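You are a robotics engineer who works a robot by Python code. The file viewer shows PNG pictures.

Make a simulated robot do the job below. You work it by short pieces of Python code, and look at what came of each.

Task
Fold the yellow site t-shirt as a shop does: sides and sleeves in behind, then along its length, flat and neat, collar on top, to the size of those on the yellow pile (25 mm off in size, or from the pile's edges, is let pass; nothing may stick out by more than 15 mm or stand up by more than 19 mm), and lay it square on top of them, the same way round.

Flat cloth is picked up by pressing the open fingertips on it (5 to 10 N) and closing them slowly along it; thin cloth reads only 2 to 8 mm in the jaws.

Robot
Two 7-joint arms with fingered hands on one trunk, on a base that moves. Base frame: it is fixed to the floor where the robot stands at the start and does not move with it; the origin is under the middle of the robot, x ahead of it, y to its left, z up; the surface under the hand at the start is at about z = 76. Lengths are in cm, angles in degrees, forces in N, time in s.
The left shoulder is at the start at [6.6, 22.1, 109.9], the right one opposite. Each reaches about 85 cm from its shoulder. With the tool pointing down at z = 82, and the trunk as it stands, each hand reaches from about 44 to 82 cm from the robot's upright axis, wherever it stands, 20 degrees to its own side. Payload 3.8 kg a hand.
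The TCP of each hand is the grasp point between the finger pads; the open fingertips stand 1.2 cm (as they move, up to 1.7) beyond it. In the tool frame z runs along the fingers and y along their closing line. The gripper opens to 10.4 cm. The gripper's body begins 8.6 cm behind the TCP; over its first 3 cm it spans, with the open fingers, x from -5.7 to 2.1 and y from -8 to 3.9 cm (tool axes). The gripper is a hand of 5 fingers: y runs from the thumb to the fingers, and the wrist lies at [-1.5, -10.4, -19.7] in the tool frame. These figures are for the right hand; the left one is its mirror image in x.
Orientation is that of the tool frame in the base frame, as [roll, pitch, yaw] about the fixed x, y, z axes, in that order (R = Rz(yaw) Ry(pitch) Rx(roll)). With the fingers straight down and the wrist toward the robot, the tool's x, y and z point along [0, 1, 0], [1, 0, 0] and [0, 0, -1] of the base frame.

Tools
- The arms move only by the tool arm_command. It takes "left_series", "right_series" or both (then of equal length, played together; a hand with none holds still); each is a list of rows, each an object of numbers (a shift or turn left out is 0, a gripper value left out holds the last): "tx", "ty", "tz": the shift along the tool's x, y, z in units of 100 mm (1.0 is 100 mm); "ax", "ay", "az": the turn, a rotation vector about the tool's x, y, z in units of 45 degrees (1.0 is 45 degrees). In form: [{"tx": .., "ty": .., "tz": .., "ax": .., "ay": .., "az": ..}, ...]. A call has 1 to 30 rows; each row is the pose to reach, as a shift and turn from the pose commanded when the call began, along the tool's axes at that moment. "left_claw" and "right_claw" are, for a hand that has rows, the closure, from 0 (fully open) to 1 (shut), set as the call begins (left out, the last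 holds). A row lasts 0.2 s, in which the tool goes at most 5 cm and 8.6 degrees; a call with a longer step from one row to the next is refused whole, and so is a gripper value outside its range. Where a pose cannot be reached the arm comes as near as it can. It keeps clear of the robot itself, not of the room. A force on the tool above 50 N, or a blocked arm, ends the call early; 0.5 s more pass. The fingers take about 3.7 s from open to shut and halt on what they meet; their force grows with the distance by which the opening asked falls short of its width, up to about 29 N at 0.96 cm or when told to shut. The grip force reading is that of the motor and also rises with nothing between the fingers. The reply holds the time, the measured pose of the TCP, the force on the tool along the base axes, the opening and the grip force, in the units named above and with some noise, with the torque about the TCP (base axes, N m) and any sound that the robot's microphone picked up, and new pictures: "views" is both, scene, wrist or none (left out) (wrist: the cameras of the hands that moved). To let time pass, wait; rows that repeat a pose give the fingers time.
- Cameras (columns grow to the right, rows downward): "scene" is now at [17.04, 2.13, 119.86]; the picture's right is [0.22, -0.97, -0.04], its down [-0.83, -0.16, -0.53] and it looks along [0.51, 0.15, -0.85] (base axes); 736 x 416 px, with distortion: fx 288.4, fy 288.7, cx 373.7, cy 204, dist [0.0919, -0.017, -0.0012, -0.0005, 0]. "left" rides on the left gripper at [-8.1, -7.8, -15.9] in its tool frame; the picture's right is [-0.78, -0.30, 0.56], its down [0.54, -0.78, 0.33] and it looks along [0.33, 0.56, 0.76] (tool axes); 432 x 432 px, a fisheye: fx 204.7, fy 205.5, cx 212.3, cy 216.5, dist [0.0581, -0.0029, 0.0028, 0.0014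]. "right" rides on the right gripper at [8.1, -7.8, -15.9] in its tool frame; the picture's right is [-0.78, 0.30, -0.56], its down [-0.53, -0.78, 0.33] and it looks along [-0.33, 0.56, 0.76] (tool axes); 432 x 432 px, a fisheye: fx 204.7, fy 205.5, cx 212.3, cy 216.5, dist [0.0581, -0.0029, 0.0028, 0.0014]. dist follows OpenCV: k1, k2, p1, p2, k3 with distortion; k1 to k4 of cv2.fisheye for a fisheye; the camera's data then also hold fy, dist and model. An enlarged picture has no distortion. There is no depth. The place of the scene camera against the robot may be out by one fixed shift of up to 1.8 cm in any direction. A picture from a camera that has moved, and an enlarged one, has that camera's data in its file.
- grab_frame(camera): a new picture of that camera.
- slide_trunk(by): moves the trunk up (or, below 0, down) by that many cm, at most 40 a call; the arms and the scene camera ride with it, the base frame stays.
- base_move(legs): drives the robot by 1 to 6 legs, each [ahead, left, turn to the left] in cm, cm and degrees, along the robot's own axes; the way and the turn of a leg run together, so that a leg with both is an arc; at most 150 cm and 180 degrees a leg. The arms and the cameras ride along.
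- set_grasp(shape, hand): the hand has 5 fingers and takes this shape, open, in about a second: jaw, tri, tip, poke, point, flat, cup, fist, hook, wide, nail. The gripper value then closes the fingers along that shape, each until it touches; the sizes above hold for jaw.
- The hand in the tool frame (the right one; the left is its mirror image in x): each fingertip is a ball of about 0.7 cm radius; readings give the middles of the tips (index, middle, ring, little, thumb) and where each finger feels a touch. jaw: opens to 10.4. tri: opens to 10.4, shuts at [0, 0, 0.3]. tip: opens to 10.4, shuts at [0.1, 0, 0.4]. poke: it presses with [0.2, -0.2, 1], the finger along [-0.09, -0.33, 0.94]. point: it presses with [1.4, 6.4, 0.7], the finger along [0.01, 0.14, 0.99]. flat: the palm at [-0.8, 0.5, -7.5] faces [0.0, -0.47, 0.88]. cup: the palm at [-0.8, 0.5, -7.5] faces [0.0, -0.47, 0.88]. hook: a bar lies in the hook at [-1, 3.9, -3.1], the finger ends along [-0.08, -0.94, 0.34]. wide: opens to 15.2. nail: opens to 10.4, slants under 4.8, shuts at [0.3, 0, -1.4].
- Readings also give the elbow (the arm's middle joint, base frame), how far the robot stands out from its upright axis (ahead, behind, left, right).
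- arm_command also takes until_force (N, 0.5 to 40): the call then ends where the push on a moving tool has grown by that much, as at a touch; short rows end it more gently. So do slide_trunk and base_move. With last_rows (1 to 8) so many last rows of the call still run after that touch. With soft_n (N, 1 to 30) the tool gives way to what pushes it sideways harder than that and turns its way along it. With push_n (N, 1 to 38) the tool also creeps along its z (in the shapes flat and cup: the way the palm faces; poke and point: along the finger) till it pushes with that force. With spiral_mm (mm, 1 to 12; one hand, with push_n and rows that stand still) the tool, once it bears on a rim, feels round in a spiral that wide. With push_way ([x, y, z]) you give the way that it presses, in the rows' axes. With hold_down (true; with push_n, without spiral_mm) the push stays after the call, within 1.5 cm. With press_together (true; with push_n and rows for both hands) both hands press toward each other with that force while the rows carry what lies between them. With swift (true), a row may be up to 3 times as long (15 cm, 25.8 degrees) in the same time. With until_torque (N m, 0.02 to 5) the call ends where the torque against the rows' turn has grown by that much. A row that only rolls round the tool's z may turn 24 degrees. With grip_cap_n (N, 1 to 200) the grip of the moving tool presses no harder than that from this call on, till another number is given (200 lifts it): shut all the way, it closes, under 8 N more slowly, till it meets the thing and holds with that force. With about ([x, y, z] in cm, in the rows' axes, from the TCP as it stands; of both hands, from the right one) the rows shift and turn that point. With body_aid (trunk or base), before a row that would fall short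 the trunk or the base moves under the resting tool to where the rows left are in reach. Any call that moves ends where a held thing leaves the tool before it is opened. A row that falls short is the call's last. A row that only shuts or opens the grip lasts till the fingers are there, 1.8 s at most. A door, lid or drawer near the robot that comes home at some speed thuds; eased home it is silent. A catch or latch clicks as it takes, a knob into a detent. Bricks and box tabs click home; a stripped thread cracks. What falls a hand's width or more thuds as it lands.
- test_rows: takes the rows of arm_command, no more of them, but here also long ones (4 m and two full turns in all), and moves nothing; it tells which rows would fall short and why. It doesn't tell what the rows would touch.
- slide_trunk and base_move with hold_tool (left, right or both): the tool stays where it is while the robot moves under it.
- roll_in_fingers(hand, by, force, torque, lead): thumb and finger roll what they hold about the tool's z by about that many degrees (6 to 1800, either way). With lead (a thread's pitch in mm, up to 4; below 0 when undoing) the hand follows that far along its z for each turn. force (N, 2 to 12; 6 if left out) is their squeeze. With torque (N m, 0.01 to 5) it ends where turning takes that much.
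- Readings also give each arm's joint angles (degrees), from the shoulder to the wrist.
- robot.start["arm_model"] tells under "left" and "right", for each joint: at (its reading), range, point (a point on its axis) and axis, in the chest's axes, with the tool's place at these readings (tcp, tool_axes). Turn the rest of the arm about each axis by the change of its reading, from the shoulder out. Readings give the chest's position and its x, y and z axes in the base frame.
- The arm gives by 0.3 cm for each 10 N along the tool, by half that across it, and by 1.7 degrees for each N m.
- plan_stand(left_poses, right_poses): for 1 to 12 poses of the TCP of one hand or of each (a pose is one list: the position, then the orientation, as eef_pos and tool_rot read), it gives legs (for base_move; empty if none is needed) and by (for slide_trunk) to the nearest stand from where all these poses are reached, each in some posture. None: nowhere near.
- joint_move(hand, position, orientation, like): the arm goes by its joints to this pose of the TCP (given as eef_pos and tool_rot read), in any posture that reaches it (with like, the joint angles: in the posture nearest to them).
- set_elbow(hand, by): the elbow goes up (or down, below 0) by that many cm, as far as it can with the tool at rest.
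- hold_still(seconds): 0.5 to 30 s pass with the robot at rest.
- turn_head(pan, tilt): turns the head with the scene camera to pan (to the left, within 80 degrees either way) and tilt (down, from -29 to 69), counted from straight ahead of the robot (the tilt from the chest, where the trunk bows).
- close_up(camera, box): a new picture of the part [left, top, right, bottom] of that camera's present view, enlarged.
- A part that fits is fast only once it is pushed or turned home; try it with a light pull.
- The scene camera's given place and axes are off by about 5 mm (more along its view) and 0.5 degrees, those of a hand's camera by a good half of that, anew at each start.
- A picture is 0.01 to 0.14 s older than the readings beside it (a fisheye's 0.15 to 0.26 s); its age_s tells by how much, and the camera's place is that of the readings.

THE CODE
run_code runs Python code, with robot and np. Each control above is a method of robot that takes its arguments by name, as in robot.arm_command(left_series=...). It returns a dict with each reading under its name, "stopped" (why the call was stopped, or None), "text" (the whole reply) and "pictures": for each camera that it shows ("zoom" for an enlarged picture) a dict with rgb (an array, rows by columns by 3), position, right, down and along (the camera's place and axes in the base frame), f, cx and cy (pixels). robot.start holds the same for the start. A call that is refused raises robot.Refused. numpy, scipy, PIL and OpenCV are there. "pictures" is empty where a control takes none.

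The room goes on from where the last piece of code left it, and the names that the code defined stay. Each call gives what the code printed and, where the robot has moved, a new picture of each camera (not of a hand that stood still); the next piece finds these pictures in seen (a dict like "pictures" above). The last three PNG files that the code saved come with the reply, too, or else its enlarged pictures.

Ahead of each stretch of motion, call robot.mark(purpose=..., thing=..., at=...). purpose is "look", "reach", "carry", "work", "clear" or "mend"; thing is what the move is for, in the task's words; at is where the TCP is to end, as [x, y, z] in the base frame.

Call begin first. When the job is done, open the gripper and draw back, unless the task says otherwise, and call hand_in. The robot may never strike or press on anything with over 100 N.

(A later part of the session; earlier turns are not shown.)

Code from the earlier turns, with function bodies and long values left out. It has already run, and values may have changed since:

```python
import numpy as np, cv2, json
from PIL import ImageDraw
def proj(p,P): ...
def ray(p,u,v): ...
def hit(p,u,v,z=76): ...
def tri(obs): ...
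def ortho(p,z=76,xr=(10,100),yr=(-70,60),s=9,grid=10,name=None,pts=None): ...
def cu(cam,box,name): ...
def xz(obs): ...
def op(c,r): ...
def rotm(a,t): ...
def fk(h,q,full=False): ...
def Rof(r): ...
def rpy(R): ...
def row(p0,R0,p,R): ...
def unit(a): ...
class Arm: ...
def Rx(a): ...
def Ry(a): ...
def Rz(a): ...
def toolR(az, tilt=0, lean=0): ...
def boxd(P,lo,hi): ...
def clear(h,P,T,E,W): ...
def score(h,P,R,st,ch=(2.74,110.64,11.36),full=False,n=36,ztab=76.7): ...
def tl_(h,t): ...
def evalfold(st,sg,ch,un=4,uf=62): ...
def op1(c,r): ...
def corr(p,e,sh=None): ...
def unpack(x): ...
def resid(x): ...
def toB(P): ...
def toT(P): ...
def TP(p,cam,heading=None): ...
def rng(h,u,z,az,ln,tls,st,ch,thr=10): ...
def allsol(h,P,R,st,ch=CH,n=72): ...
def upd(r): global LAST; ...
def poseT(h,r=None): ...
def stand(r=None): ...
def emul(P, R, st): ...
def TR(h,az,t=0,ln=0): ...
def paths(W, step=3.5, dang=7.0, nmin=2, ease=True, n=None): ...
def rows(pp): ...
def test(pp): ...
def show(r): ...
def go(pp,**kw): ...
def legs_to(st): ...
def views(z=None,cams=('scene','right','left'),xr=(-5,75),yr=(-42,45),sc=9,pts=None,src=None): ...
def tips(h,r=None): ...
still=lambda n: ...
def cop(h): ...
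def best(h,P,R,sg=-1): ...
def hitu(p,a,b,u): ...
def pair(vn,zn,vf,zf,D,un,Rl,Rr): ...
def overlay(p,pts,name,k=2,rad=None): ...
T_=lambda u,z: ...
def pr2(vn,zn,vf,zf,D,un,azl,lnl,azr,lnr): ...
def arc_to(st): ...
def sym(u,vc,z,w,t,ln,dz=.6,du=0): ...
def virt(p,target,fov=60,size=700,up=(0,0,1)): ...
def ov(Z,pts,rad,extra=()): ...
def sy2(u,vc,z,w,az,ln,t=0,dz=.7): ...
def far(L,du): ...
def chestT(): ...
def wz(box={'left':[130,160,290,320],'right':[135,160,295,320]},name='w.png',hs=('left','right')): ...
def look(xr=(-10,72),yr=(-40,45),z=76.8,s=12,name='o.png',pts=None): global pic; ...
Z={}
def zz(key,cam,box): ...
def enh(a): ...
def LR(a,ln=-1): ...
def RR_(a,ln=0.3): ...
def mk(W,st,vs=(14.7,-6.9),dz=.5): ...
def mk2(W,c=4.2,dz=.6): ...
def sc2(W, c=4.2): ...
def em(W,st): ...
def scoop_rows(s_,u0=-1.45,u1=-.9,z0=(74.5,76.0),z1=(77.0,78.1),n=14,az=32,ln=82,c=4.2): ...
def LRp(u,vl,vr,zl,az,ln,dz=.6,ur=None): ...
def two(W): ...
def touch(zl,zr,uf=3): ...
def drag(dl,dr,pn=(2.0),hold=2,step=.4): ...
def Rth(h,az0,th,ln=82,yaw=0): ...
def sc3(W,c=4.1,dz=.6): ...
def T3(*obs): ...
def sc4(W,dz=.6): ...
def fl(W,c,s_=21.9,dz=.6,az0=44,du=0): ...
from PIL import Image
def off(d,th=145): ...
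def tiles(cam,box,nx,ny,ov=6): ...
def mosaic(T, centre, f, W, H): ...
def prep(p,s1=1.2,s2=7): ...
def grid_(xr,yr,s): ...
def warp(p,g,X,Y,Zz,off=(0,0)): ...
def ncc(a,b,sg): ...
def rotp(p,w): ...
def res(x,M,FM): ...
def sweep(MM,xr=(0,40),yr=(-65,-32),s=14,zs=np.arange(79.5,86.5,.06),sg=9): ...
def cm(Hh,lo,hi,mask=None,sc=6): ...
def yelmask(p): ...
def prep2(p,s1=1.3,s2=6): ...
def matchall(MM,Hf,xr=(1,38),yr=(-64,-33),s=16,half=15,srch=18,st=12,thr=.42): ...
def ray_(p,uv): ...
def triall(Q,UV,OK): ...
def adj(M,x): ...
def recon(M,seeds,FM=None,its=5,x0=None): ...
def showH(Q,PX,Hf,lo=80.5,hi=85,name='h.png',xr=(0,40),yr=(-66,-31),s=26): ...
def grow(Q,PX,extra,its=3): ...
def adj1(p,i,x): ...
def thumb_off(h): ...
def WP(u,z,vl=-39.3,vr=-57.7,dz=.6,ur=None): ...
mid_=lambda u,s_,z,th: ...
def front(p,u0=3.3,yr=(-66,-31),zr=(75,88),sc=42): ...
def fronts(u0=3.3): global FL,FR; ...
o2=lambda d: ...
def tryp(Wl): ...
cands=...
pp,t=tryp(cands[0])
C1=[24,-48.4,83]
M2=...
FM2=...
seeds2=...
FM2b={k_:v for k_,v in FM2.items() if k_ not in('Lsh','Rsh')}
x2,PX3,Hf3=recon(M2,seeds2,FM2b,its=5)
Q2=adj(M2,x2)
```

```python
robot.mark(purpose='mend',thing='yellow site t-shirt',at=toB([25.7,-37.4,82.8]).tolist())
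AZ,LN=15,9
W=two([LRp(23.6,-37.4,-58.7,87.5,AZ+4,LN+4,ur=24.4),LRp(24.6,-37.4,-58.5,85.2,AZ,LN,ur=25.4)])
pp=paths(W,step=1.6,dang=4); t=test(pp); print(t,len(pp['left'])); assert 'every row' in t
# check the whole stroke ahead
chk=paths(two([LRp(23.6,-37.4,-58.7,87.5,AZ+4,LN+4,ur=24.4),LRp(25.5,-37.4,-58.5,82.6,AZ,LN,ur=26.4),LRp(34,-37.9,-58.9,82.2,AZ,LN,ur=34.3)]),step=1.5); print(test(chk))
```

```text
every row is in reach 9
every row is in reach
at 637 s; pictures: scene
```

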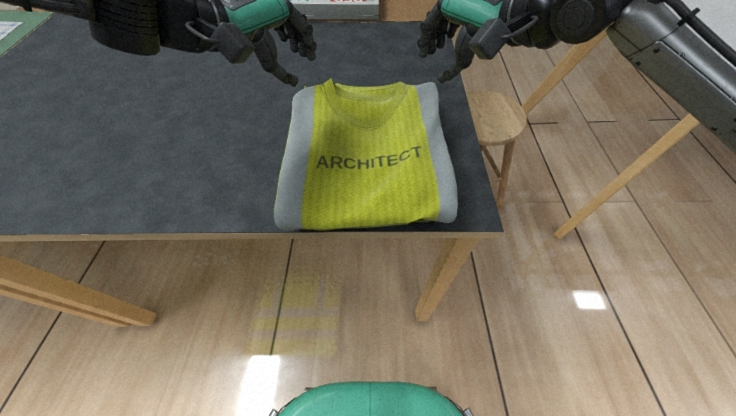

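```python
go(pp,left_claw=.93,right_claw=.93)
pp=paths(two([LRp(25.8,-37.4,-58.5,82.5,AZ,LN,ur=26.6)]),step=.45,ease=False)
go(pp,until_force=1.8)
print(tips('left').round(1),tips('right').round(1))
wz(box={'left':[160,170,330,340],'right':[95,170,265,340]})
look(xr=(-5,45),yr=(-70,-25),z=82,s=18)
```

```text
t 639.6 stopped: None stand [-41.  -48.7   0.7] chest 110.79
  left [ 24.61 -37.51  85.21] z-axis [ 0.15 -0.04 -0.99] F [ 1.  -0.3 -0.7] gap 0.9 grip 0.0 q [ 132.   23. -146.   91.   60.  -21.   82.]
  right [ 25.49 -58.39  85.85] z-axis [ 0.15  0.03 -0.99] F [-0.2 -0.5  0.4] gap 0.75 grip 0.1 q [ 64.  29. -49.  89.  34. -66.  29.]
   left joints allow a turn about the tool's z of : [10.0, -120.0]
   right joints allow a turn about the tool's z of : [110.0, -90.0]
t 641.5 stopped: None stand [-41.  -48.7   0.7] chest 110.84
  left [ 25.75 -37.38  82.52] z-axis [ 0.15 -0.04 -0.99] F [ 0.4 -0.3  0.8] gap 0.92 grip 0.0 q [ 120.   28. -134.   86.   58.  -26.   73.]
  right [ 26.51 -58.47  83.02] z-axis [ 0.15  0.04 -0.99] F [ 0.  -0.9  1. ] gap 0.75 grip 0.1 q [ 63.  28. -50.  84.  34. -62.  28.]
   left joints allow a turn about the tool's z of : [10.0, -110.0]
   right joints allow a turn about the tool's z of : [110.0, -80.0]
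[[ 26.6 -38.2  82.3]
 [ 27.2 -36.6  82.4]
 [ 27.4 -35.1  82.7]
 [ 27.8 -33.5  83.9]
 [ 24.7 -37.1  82.1]] [[ 27.4 -57.6  82.7]
 [ 27.9 -59.1  82.8]
 [ 28.2 -60.9  83.2]
 [ 28.7 -62.3  84.3]
 [ 25.5 -58.8  82.6]]
at 642 s; pictures: scene, right, left, w.png, o.png
```

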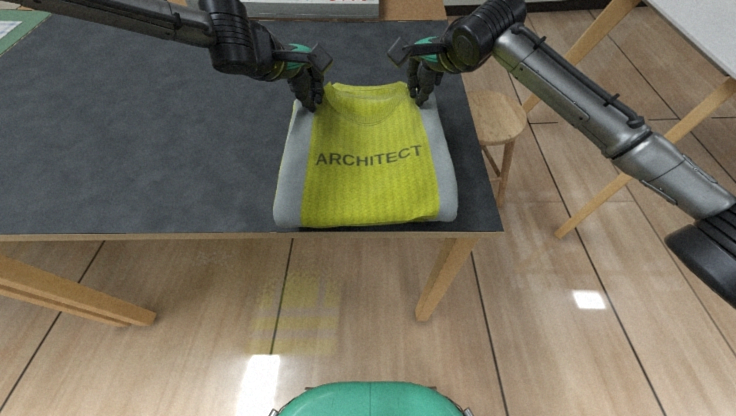

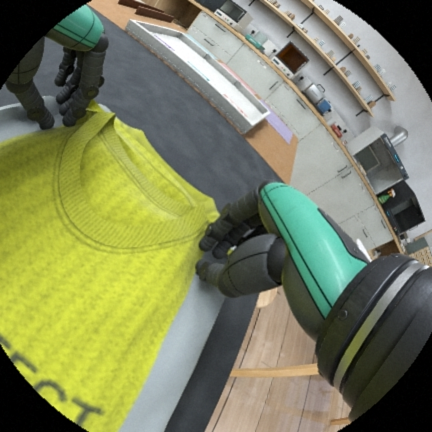

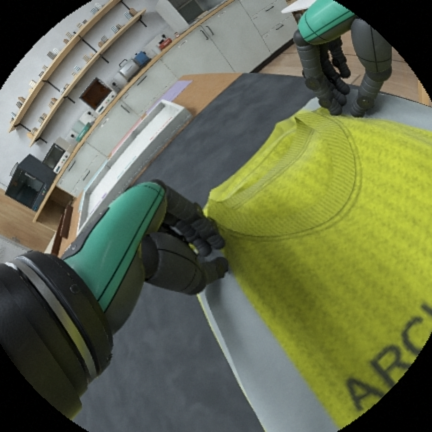

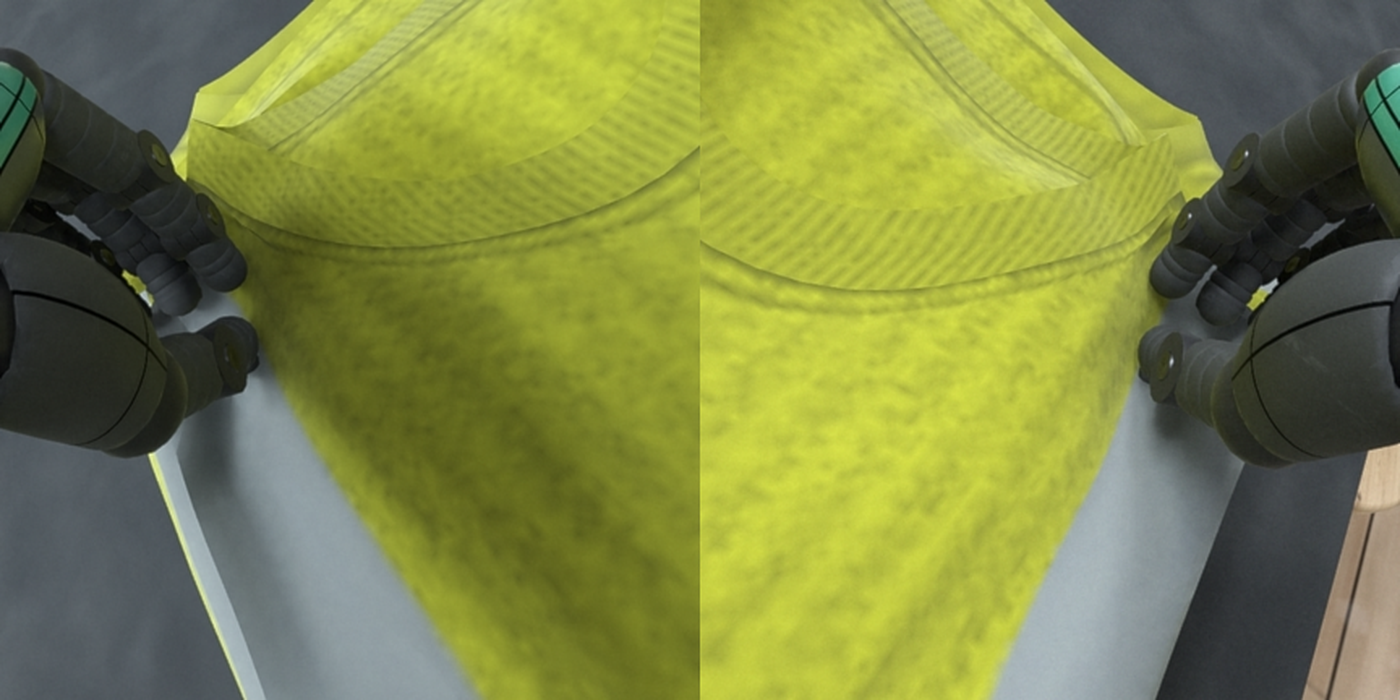

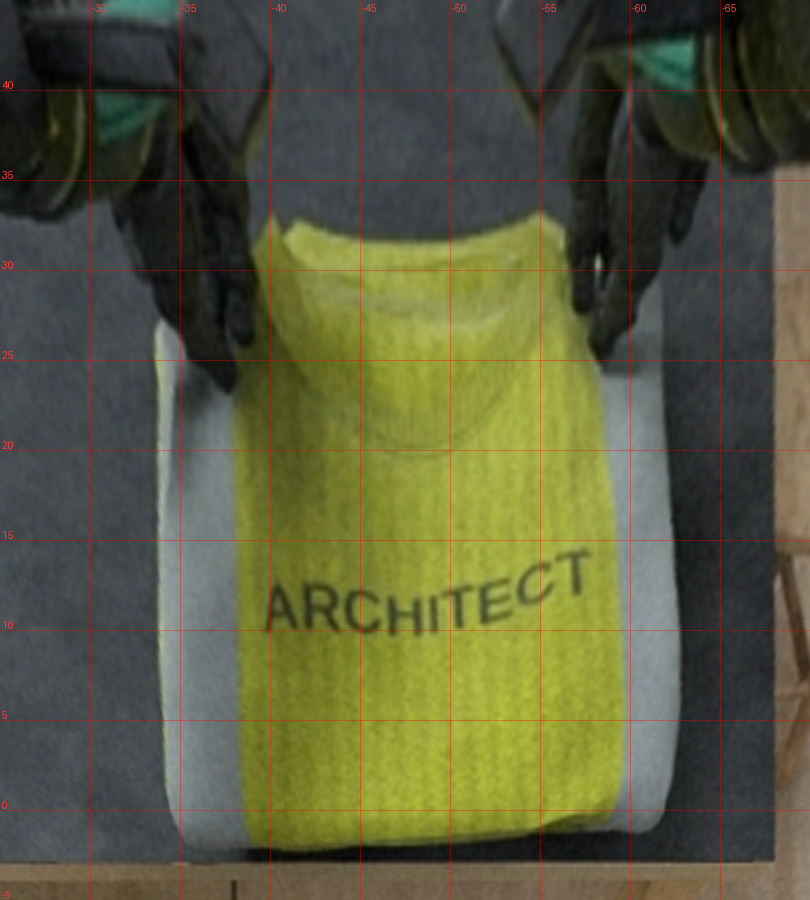

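```python
robot.mark(purpose='mend',thing='yellow site t-shirt',at=toB([29.3,-37.5,82.2]).tolist())
def wo(key=None,z=80.5):
    global WL_,WR_
    WL_=TP(robot.close_up(camera='left',box=[190,95,380,285])['pictures']['zoom'],'left'); WR_=TP(robot.close_up(camera='right',box=[45,95,235,285])['pictures']['zoom'],'right')
    return np.hstack([np.array(ortho(p,z=z,xr=(22,42),yr=(-64,-33),s=24,grid=2)) for p in(WL_,WR_)])
w0=wo(); zz('T0','scene',[250,60,486,240])
drag((3.6,-.15),(3.3,-.1),pn=1.8,hold=1,step=.5)
w1=wo(); Image.fromarray(np.vstack([w0,w1])).save('w.png'); zz('T1','scene',[250,60,486,240])
Image.fromarray(np.hstack([np.array(ortho(Z[k_],z=82,xr=(-4,42),yr=(-66,-31),s=20,grid=5)) for k_ in('T0','T1')])).save('o.png')
```

```text
t 644.5 stopped: None stand [-41.  -48.7   0.7] chest 110.85
  left [ 29.37 -37.54  82.23] z-axis [ 0.16 -0.04 -0.99] F [0.7 0.1 1.2] gap 0.42 grip 0.8 q [ 117.   23. -134.   75.   70.  -22.   62.]
  right [ 29.85 -58.57  82.74] z-axis [ 0.15  0.04 -0.99] F [-0.2 -0.5  0.5] gap 0.75 grip 0.1 q [ 66.  24. -50.  74.  36. -58.  23.]
   left joints allow a turn about the tool's z of : [0.0, -90.0]
   right joints allow a turn about the tool's z of : [90.0, -60.0]
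at 645 s; pictures: scene, right, left, w.png, o.png
```

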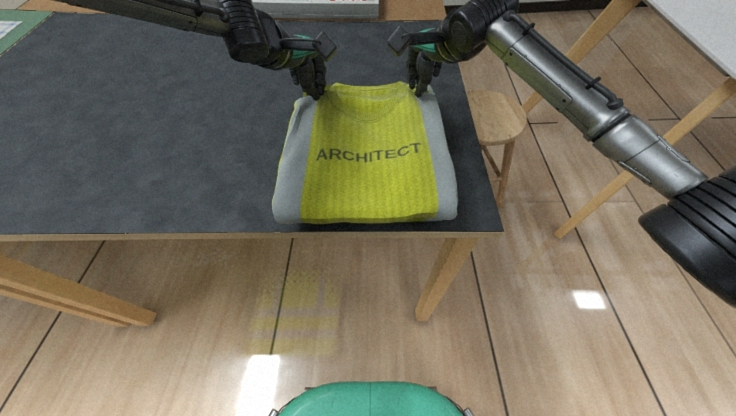

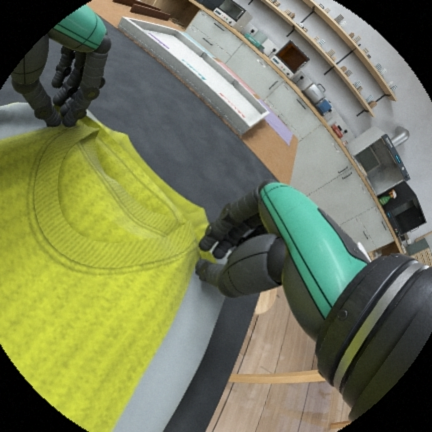

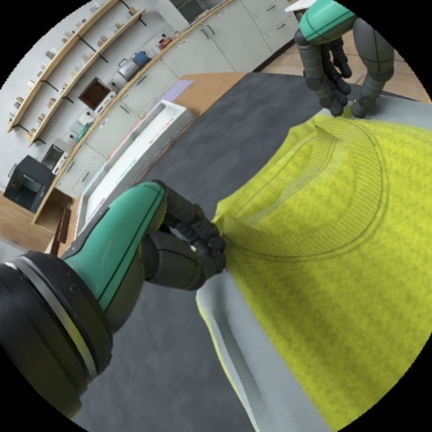

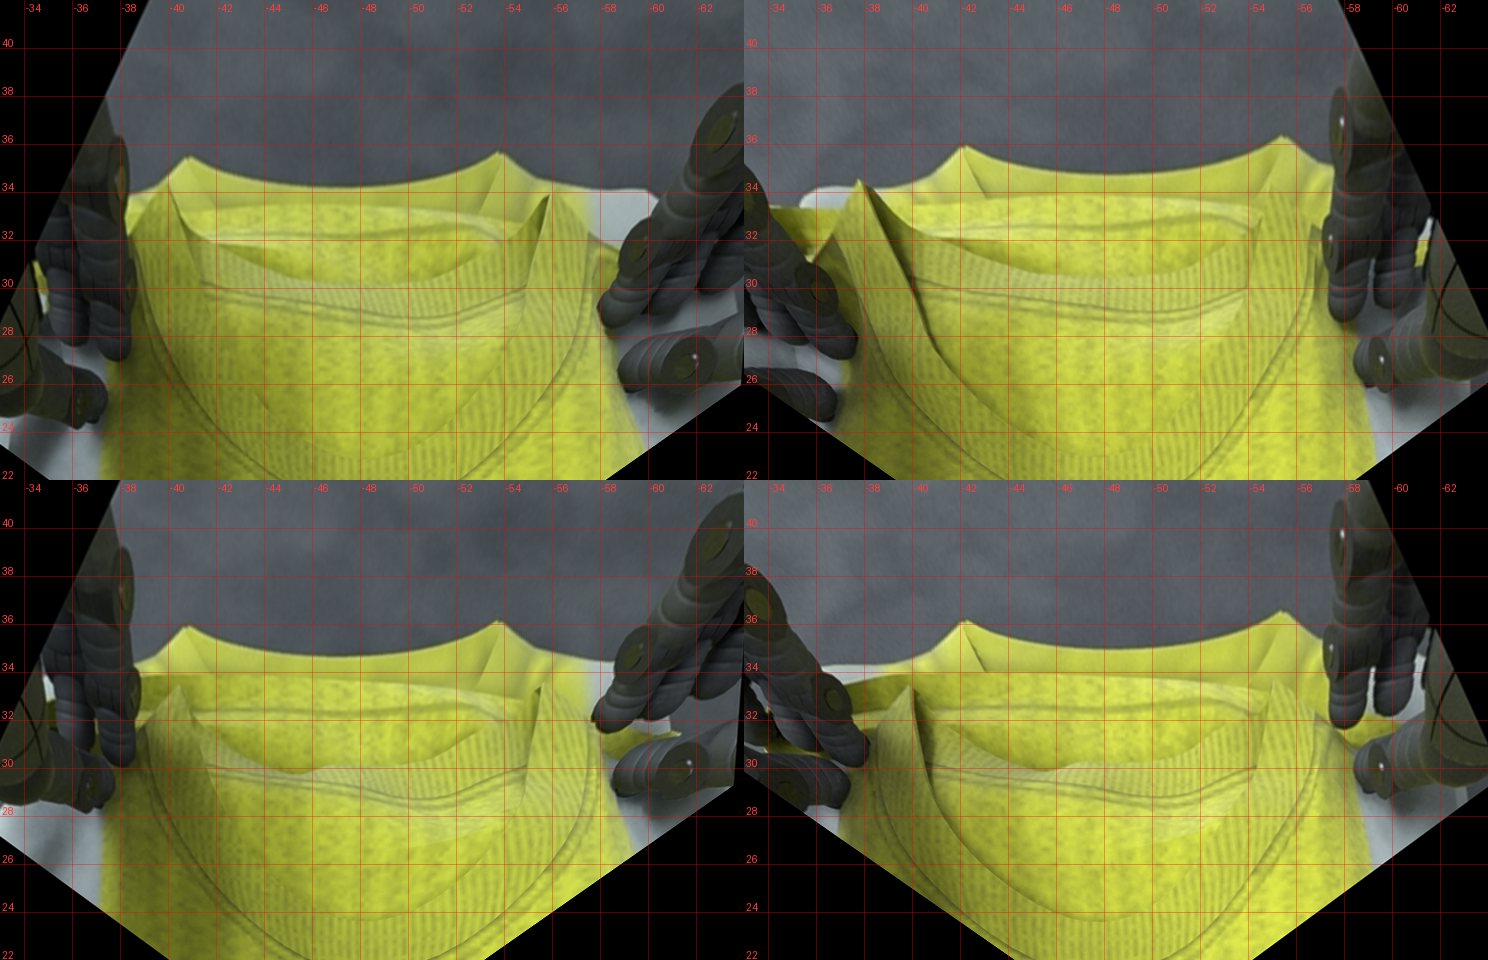

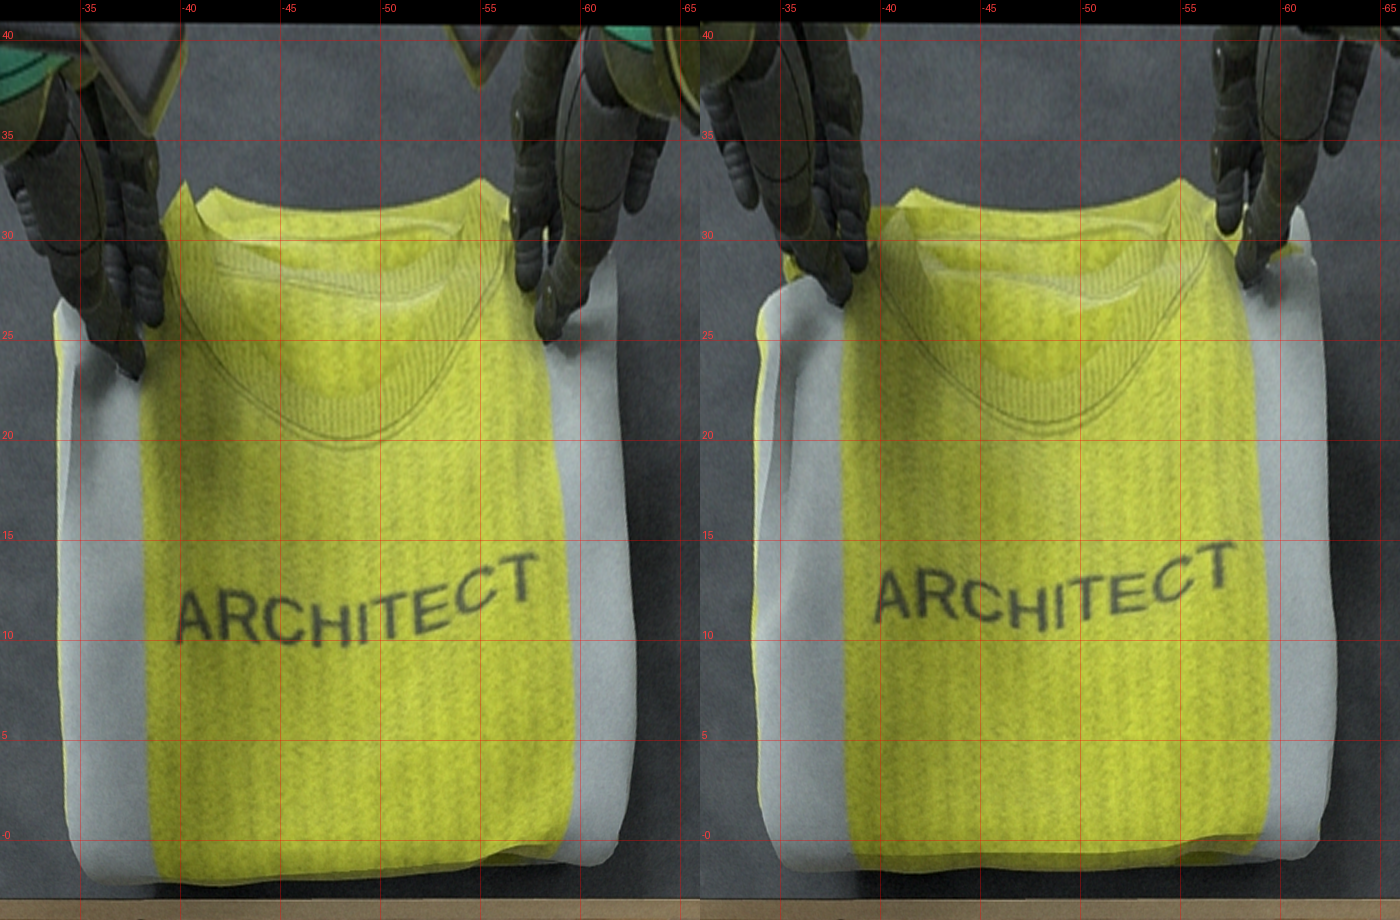

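```python
for su in (-41,-36,-32):
    st=(su,-48.5,0)
    print(su,[(az,ln,[int(score('right',[u,-60.3,84.5],TR('right',az,0,ln),st)) for u in (26,34)]) for az,ln in ((50,55),(60,55),(70,55),(60,45))])
RGL,RGR=TR('left',-58,0,55),TR('right',58,0,55)
thG=np.array([0,-2.5,.3])
def GP(ul,vl,zl,ur,vr,zr): return ((np.array([ul,vl,zl])-RGL@thG,RGL),(np.array([ur,vr,zr])-RGR@thG,RGR))
Wp=two([LRp(29.2,-37.2,-58.9,86,AZ+3,LN+3,ur=29.6),LRp(27,-33,-63,88.5,38,32,ur=27.6),GP(24,-30,84,25.3,-65.8,84.6),GP(24.3,-31.2,82.2,25.6,-64.7,82.8)])
pp=paths(Wp,step=2.2,dang=6); t=test(pp); print(t,len(pp['left']))
```

```text
-41 [(50, 55, [58, 24]), (60, 55, [45, -50]), (70, 55, [27, -50]), (60, 45, [50, -50])]
-36 [(50, 55, [55, 48]), (60, 55, [61, 32]), (70, 55, [49, -50]), (60, 45, [61, 38])]
-32 [(50, 55, [45, 60]), (60, 55, [54, 49]), (70, 55, [62, 33]), (60, 45, [50, 54])]
every row is in reach 15
at 645 s; pictures: scene
```

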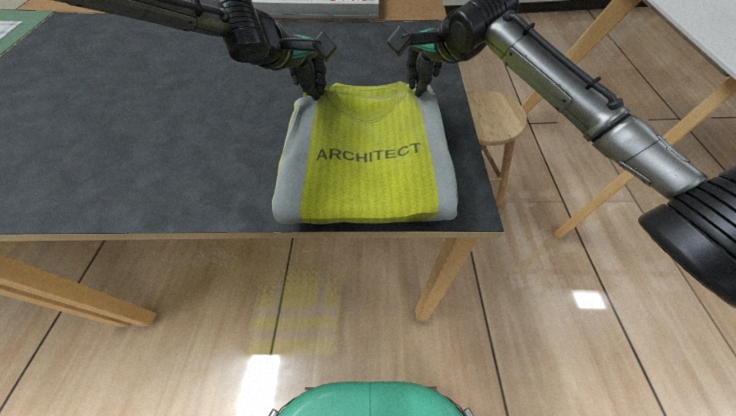

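```python
robot.mark(purpose='mend',thing='yellow site t-shirt',at=toB([25,-32.3,84.3]).tolist())
RGL,RGR=TR('left',-53,0,55),TR('right',53,0,55)
Wp=two([LRp(29.2,-37.2,-58.9,86,AZ+3,LN+3,ur=29.6),LRp(27,-33.5,-62.5,88.3,36,32,ur=27.6),GP(24,-30.3,84,25.3,-65.5,84.6),GP(24.3,-31.2,82.0,25.6,-64.7,82.6)])
pp=paths(Wp,step=2.2,dang=6); t=test(pp); assert 'every row' in t,t
go(pp,left_claw=.66,right_claw=.66)
print(tips('left').round(1),tips('right').round(1))
wz(box={'left':[170,160,350,340],'right':[75,160,255,340]})
look(xr=(-5,45),yr=(-70,-25),z=82,s=18)
```

```text
t 648.0 stopped: None stand [-41.  -48.7   0.7] chest 110.89
  left [ 25.05 -32.14  84.16] z-axis [ 0.49 -0.65 -0.58] F [ 1.1 -0.1 -0.7] gap 3.55 grip 0.1 q [  88.   48. -111.   68.   44.   46.   40.]
  right [ 26.27 -63.81  84.75] z-axis [ 0.5   0.65 -0.57] F [-0.1 -0.7  0.7] gap 3.5 grip 0.1 q [ 41.  27. -16.  67. 122. -49. -89.]
   left joints allow a turn about the tool's z of : [260.0, -40.0]
   right joints allow a turn about the tool's z of : [40.0, -80.0]
[[ 25.6 -34.   86. ]
 [ 26.9 -32.9  86. ]
 [ 28.2 -31.6  86.2]
 [ 28.9 -30.   87. ]
 [ 24.3 -31.1  81.8]] [[ 26.8 -62.1  86.6]
 [ 28.2 -63.   86.5]
 [ 29.3 -64.4  86.8]
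 [ 29.9 -65.9  87.6]
 [ 25.6 -64.7  82.5]]
at 648 s; pictures: scene, right, left, w.png, o.png
```

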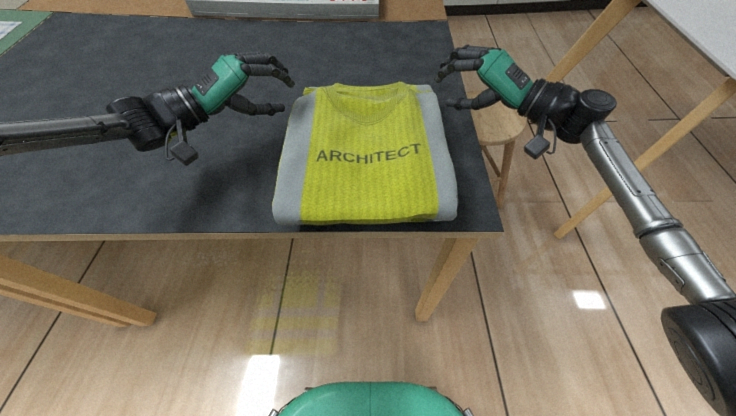

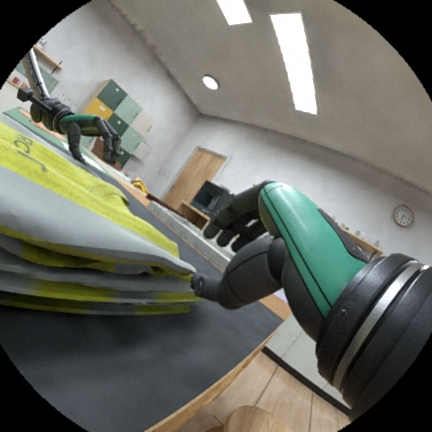

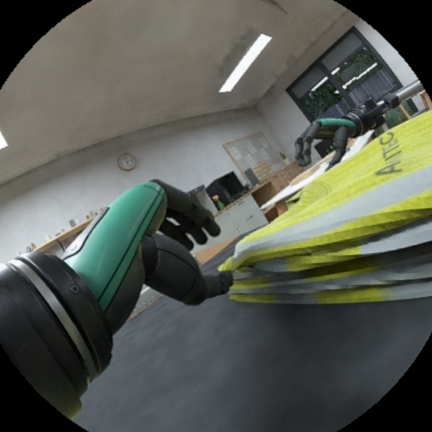

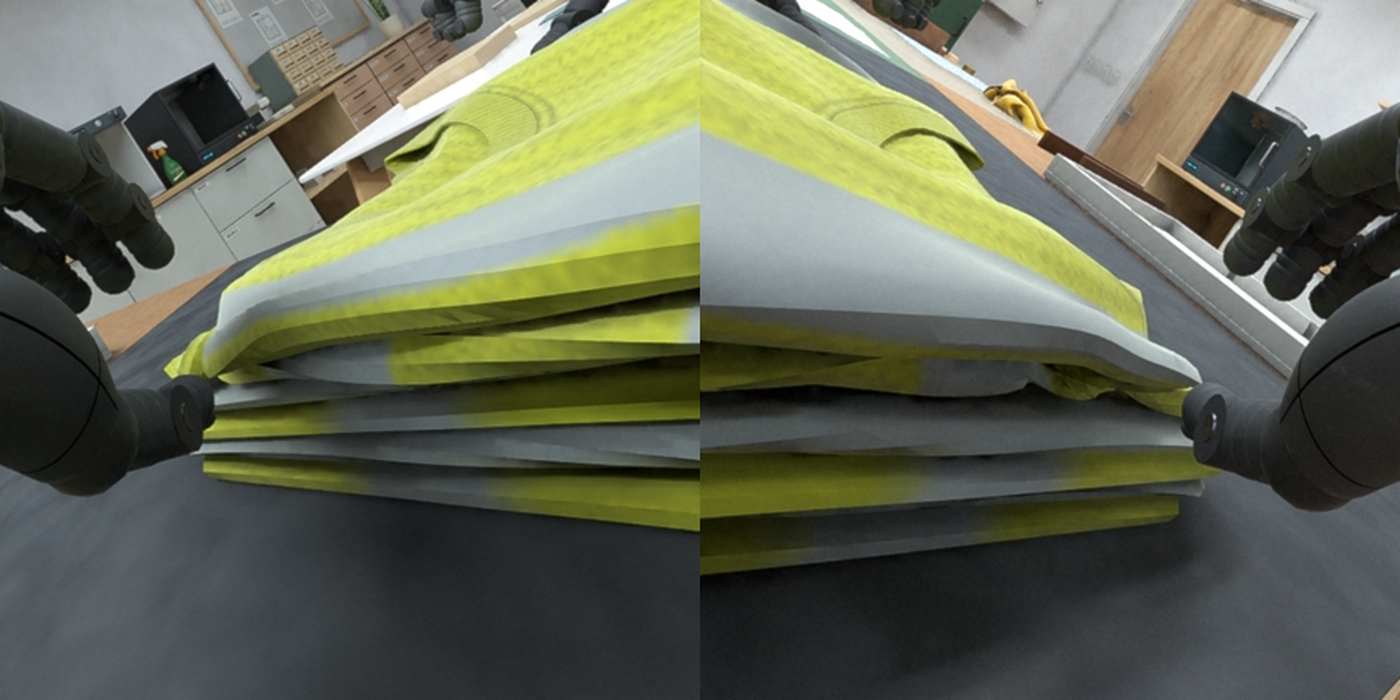

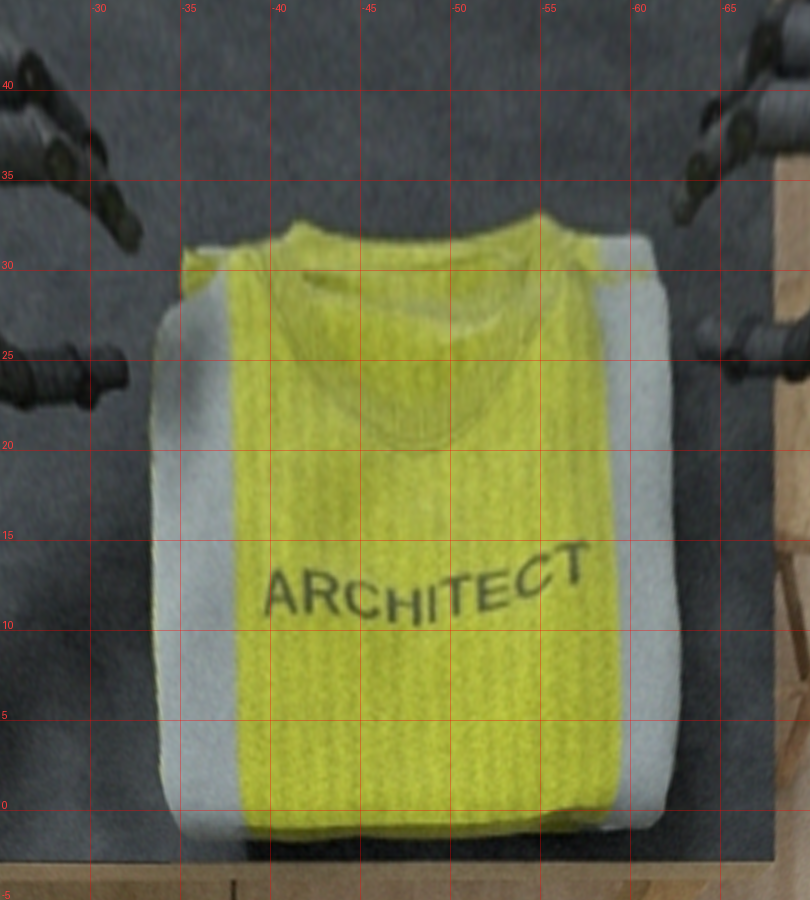

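```python
def side(p,v0,xr=(4,38),zr=(75,87),sc=44,gam=.7):
    us=xr[0]+(np.arange(int((xr[1]-xr[0])*sc))+.5)/sc; zz_=zr[1]-(np.arange(int((zr[1]-zr[0])*sc))+.5)/sc
    Zg,Ug=np.meshgrid(zz_,us,indexing='ij'); a,b,ok=proj(p,np.stack([Ug,np.full_like(Zg,v0),Zg],-1))
    o=cv2.remap(p['rgb'],a.astype('f4'),b.astype('f4'),cv2.INTER_CUBIC); o=(255*(o/255.)**gam).astype('u1'); im=Image.fromarray(o); d=ImageDraw.Draw(im,'RGBA')
    for z in np.arange(np.ceil(zr[0]),zr[1]): r_=(zr[1]-z)*sc; d.line([(0,r_),(im.width,r_)],fill=(255,0,0,70)); d.text((2,r_-11),'%g'%z,fill=(255,60,60,255))
    for u in np.arange(xr[0],xr[1],2): c=(u-xr[0])*sc; d.line([(c,0),(c,im.height)],fill=(255,0,0,70)); d.text((c+2,2),'%g'%u,fill=(255,60,60,255))
    return np.array(im)
def sides(vl=-34.2,vr=-61.9,xr=(6,40)):
    global SL,SR
    SL=mosaic(tiles('left',[205,175,425,320],3,2),[19,-34,81],800,2000,1600); SR=mosaic(tiles('right',[7,175,220,320],3,2),[19,-62,81],800,2000,1600)
    Image.fromarray(np.vstack([side(SL,vl,xr),side(SR,vr,xr)])).save('f.png'); print(SL['position'].round(1),SR['position'].round(1))
sides()
Image.fromarray(zz('S','scene',[260,66,478,150])).resize((1472,832),Image.LANCZOS).save('s.png')
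```

```text
[  7.9 -22.9  86.9] [  9.2 -72.6  87.7]
at 648 s; pictures: f.png, s.png
```

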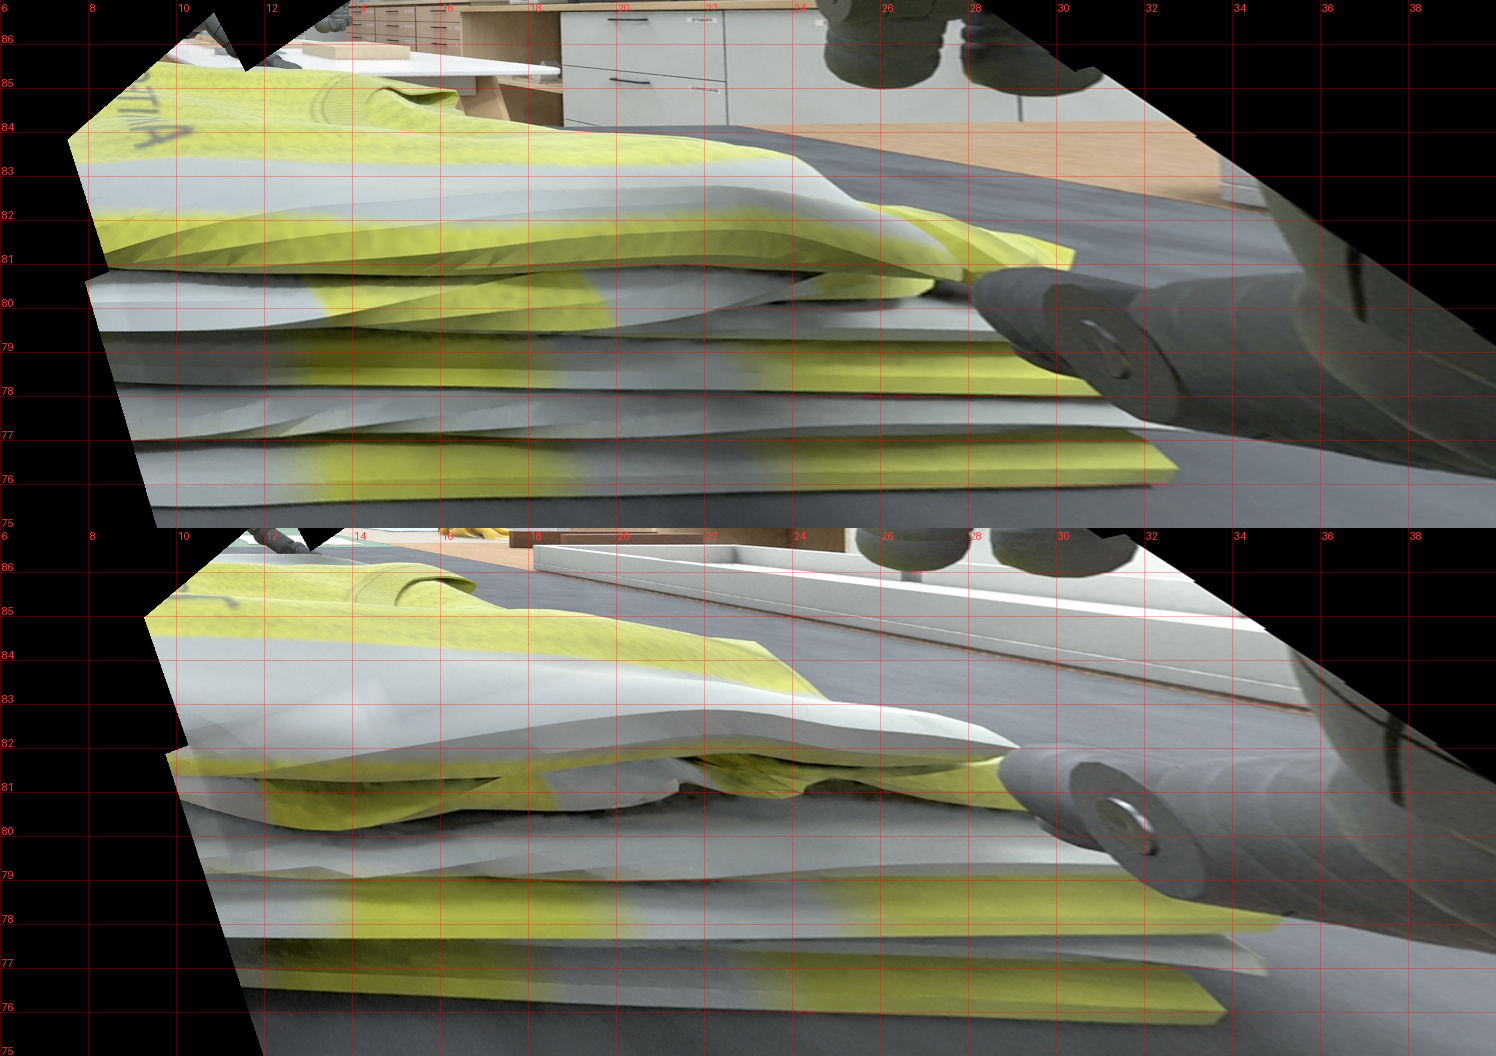

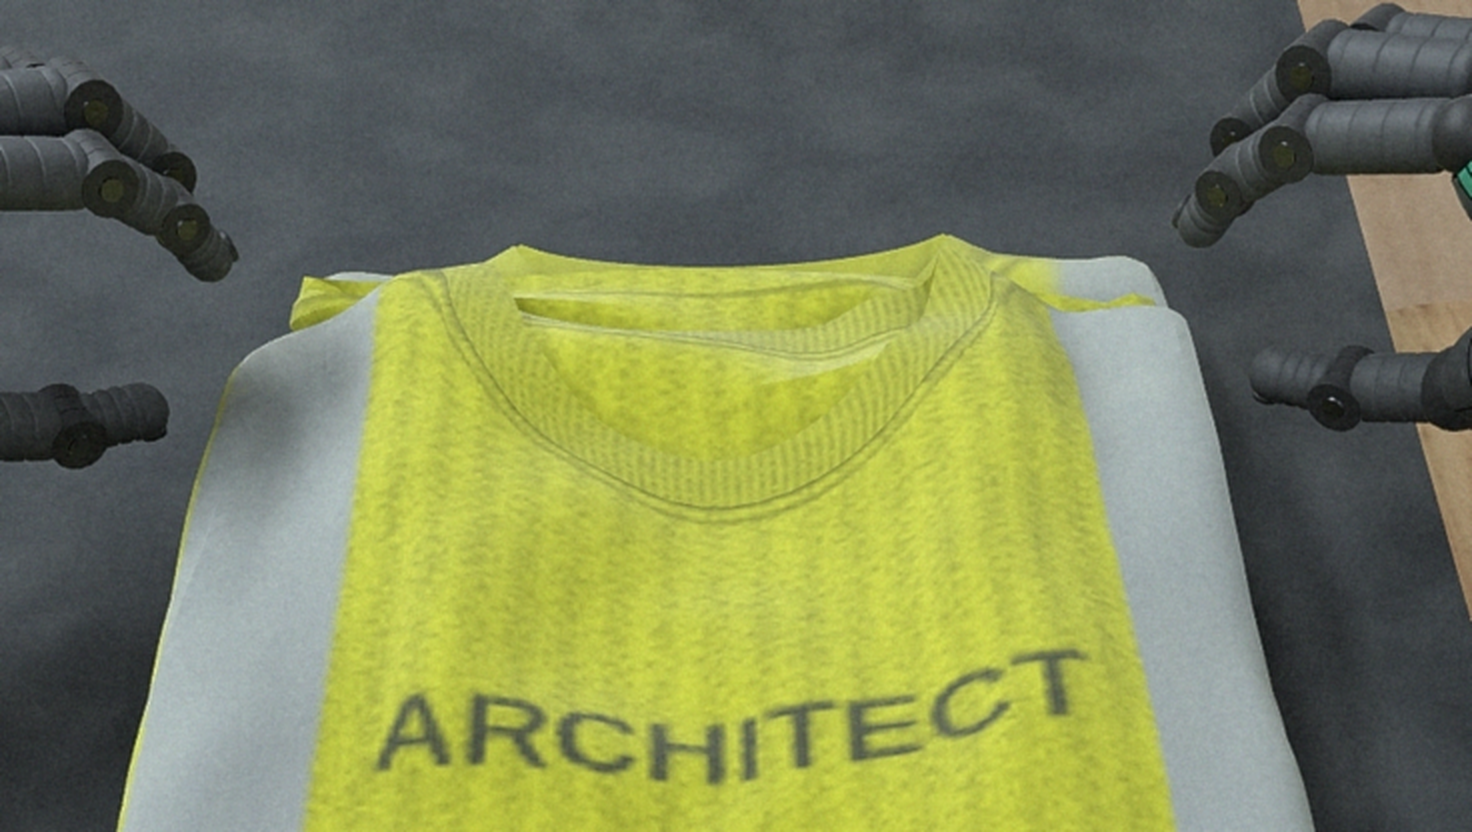

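```python
robot.mark(purpose='mend',thing='yellow site t-shirt',at=toB([25.4,-35.9,83.2]).tolist())
thG=np.array([0,-2.65,.3])
Wp=two([GP(24.6,-32.0,80.7,26.6,-63.9,81.3),GP(24.7,-34.2,80.55,26.9,-62.0,81.1),GP(24.7,-35.0,80.9,26.9,-60.9,81.55)])
pp=paths(Wp,step=.55); t=test(pp); assert 'every row' in t,t
go(pp,until_force=3)
print(tips('left').round(1),tips('right').round(1))
wz(box={'left':[180,210,300,330],'right':[125,210,245,330]})
Image.fromarray(zz('S','scene',[260,66,478,150])).resize((1472,832),Image.LANCZOS).save('s.png')
```

```text
t 651.0 stopped: None stand [-41.  -48.7   0.7] chest 110.77
  left [ 25.44 -36.04  83.24] z-axis [ 0.49 -0.66 -0.57] F [ 1.1  0.4 -0.4] gap 3.55 grip 0.1 q [  85.   45. -108.   69.   46.   42.   36.]
  right [ 27.73 -59.86  83.87] z-axis [ 0.49  0.66 -0.57] F [-0.1 -1.   0.1] gap 3.5 grip 0.1 q [ 45.  23. -20.  63. 121. -46. -90.]
   left joints allow a turn about the tool's z of : [260.0, -40.0]
   right joints allow a turn about the tool's z of : [30.0, -50.0]
[[ 26.  -37.9  85.1]
 [ 27.3 -36.8  85.1]
 [ 28.6 -35.5  85.3]
 [ 29.3 -33.8  86.1]
 [ 24.8 -35.   80.9]] [[ 28.3 -58.2  85.7]
 [ 29.7 -59.1  85.7]
 [ 30.8 -60.4  85.8]
 [ 31.4 -61.9  86.7]
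 [ 27.  -60.8  81.6]]
at 651 s; pictures: scene, right, left, w.png, s.png
```

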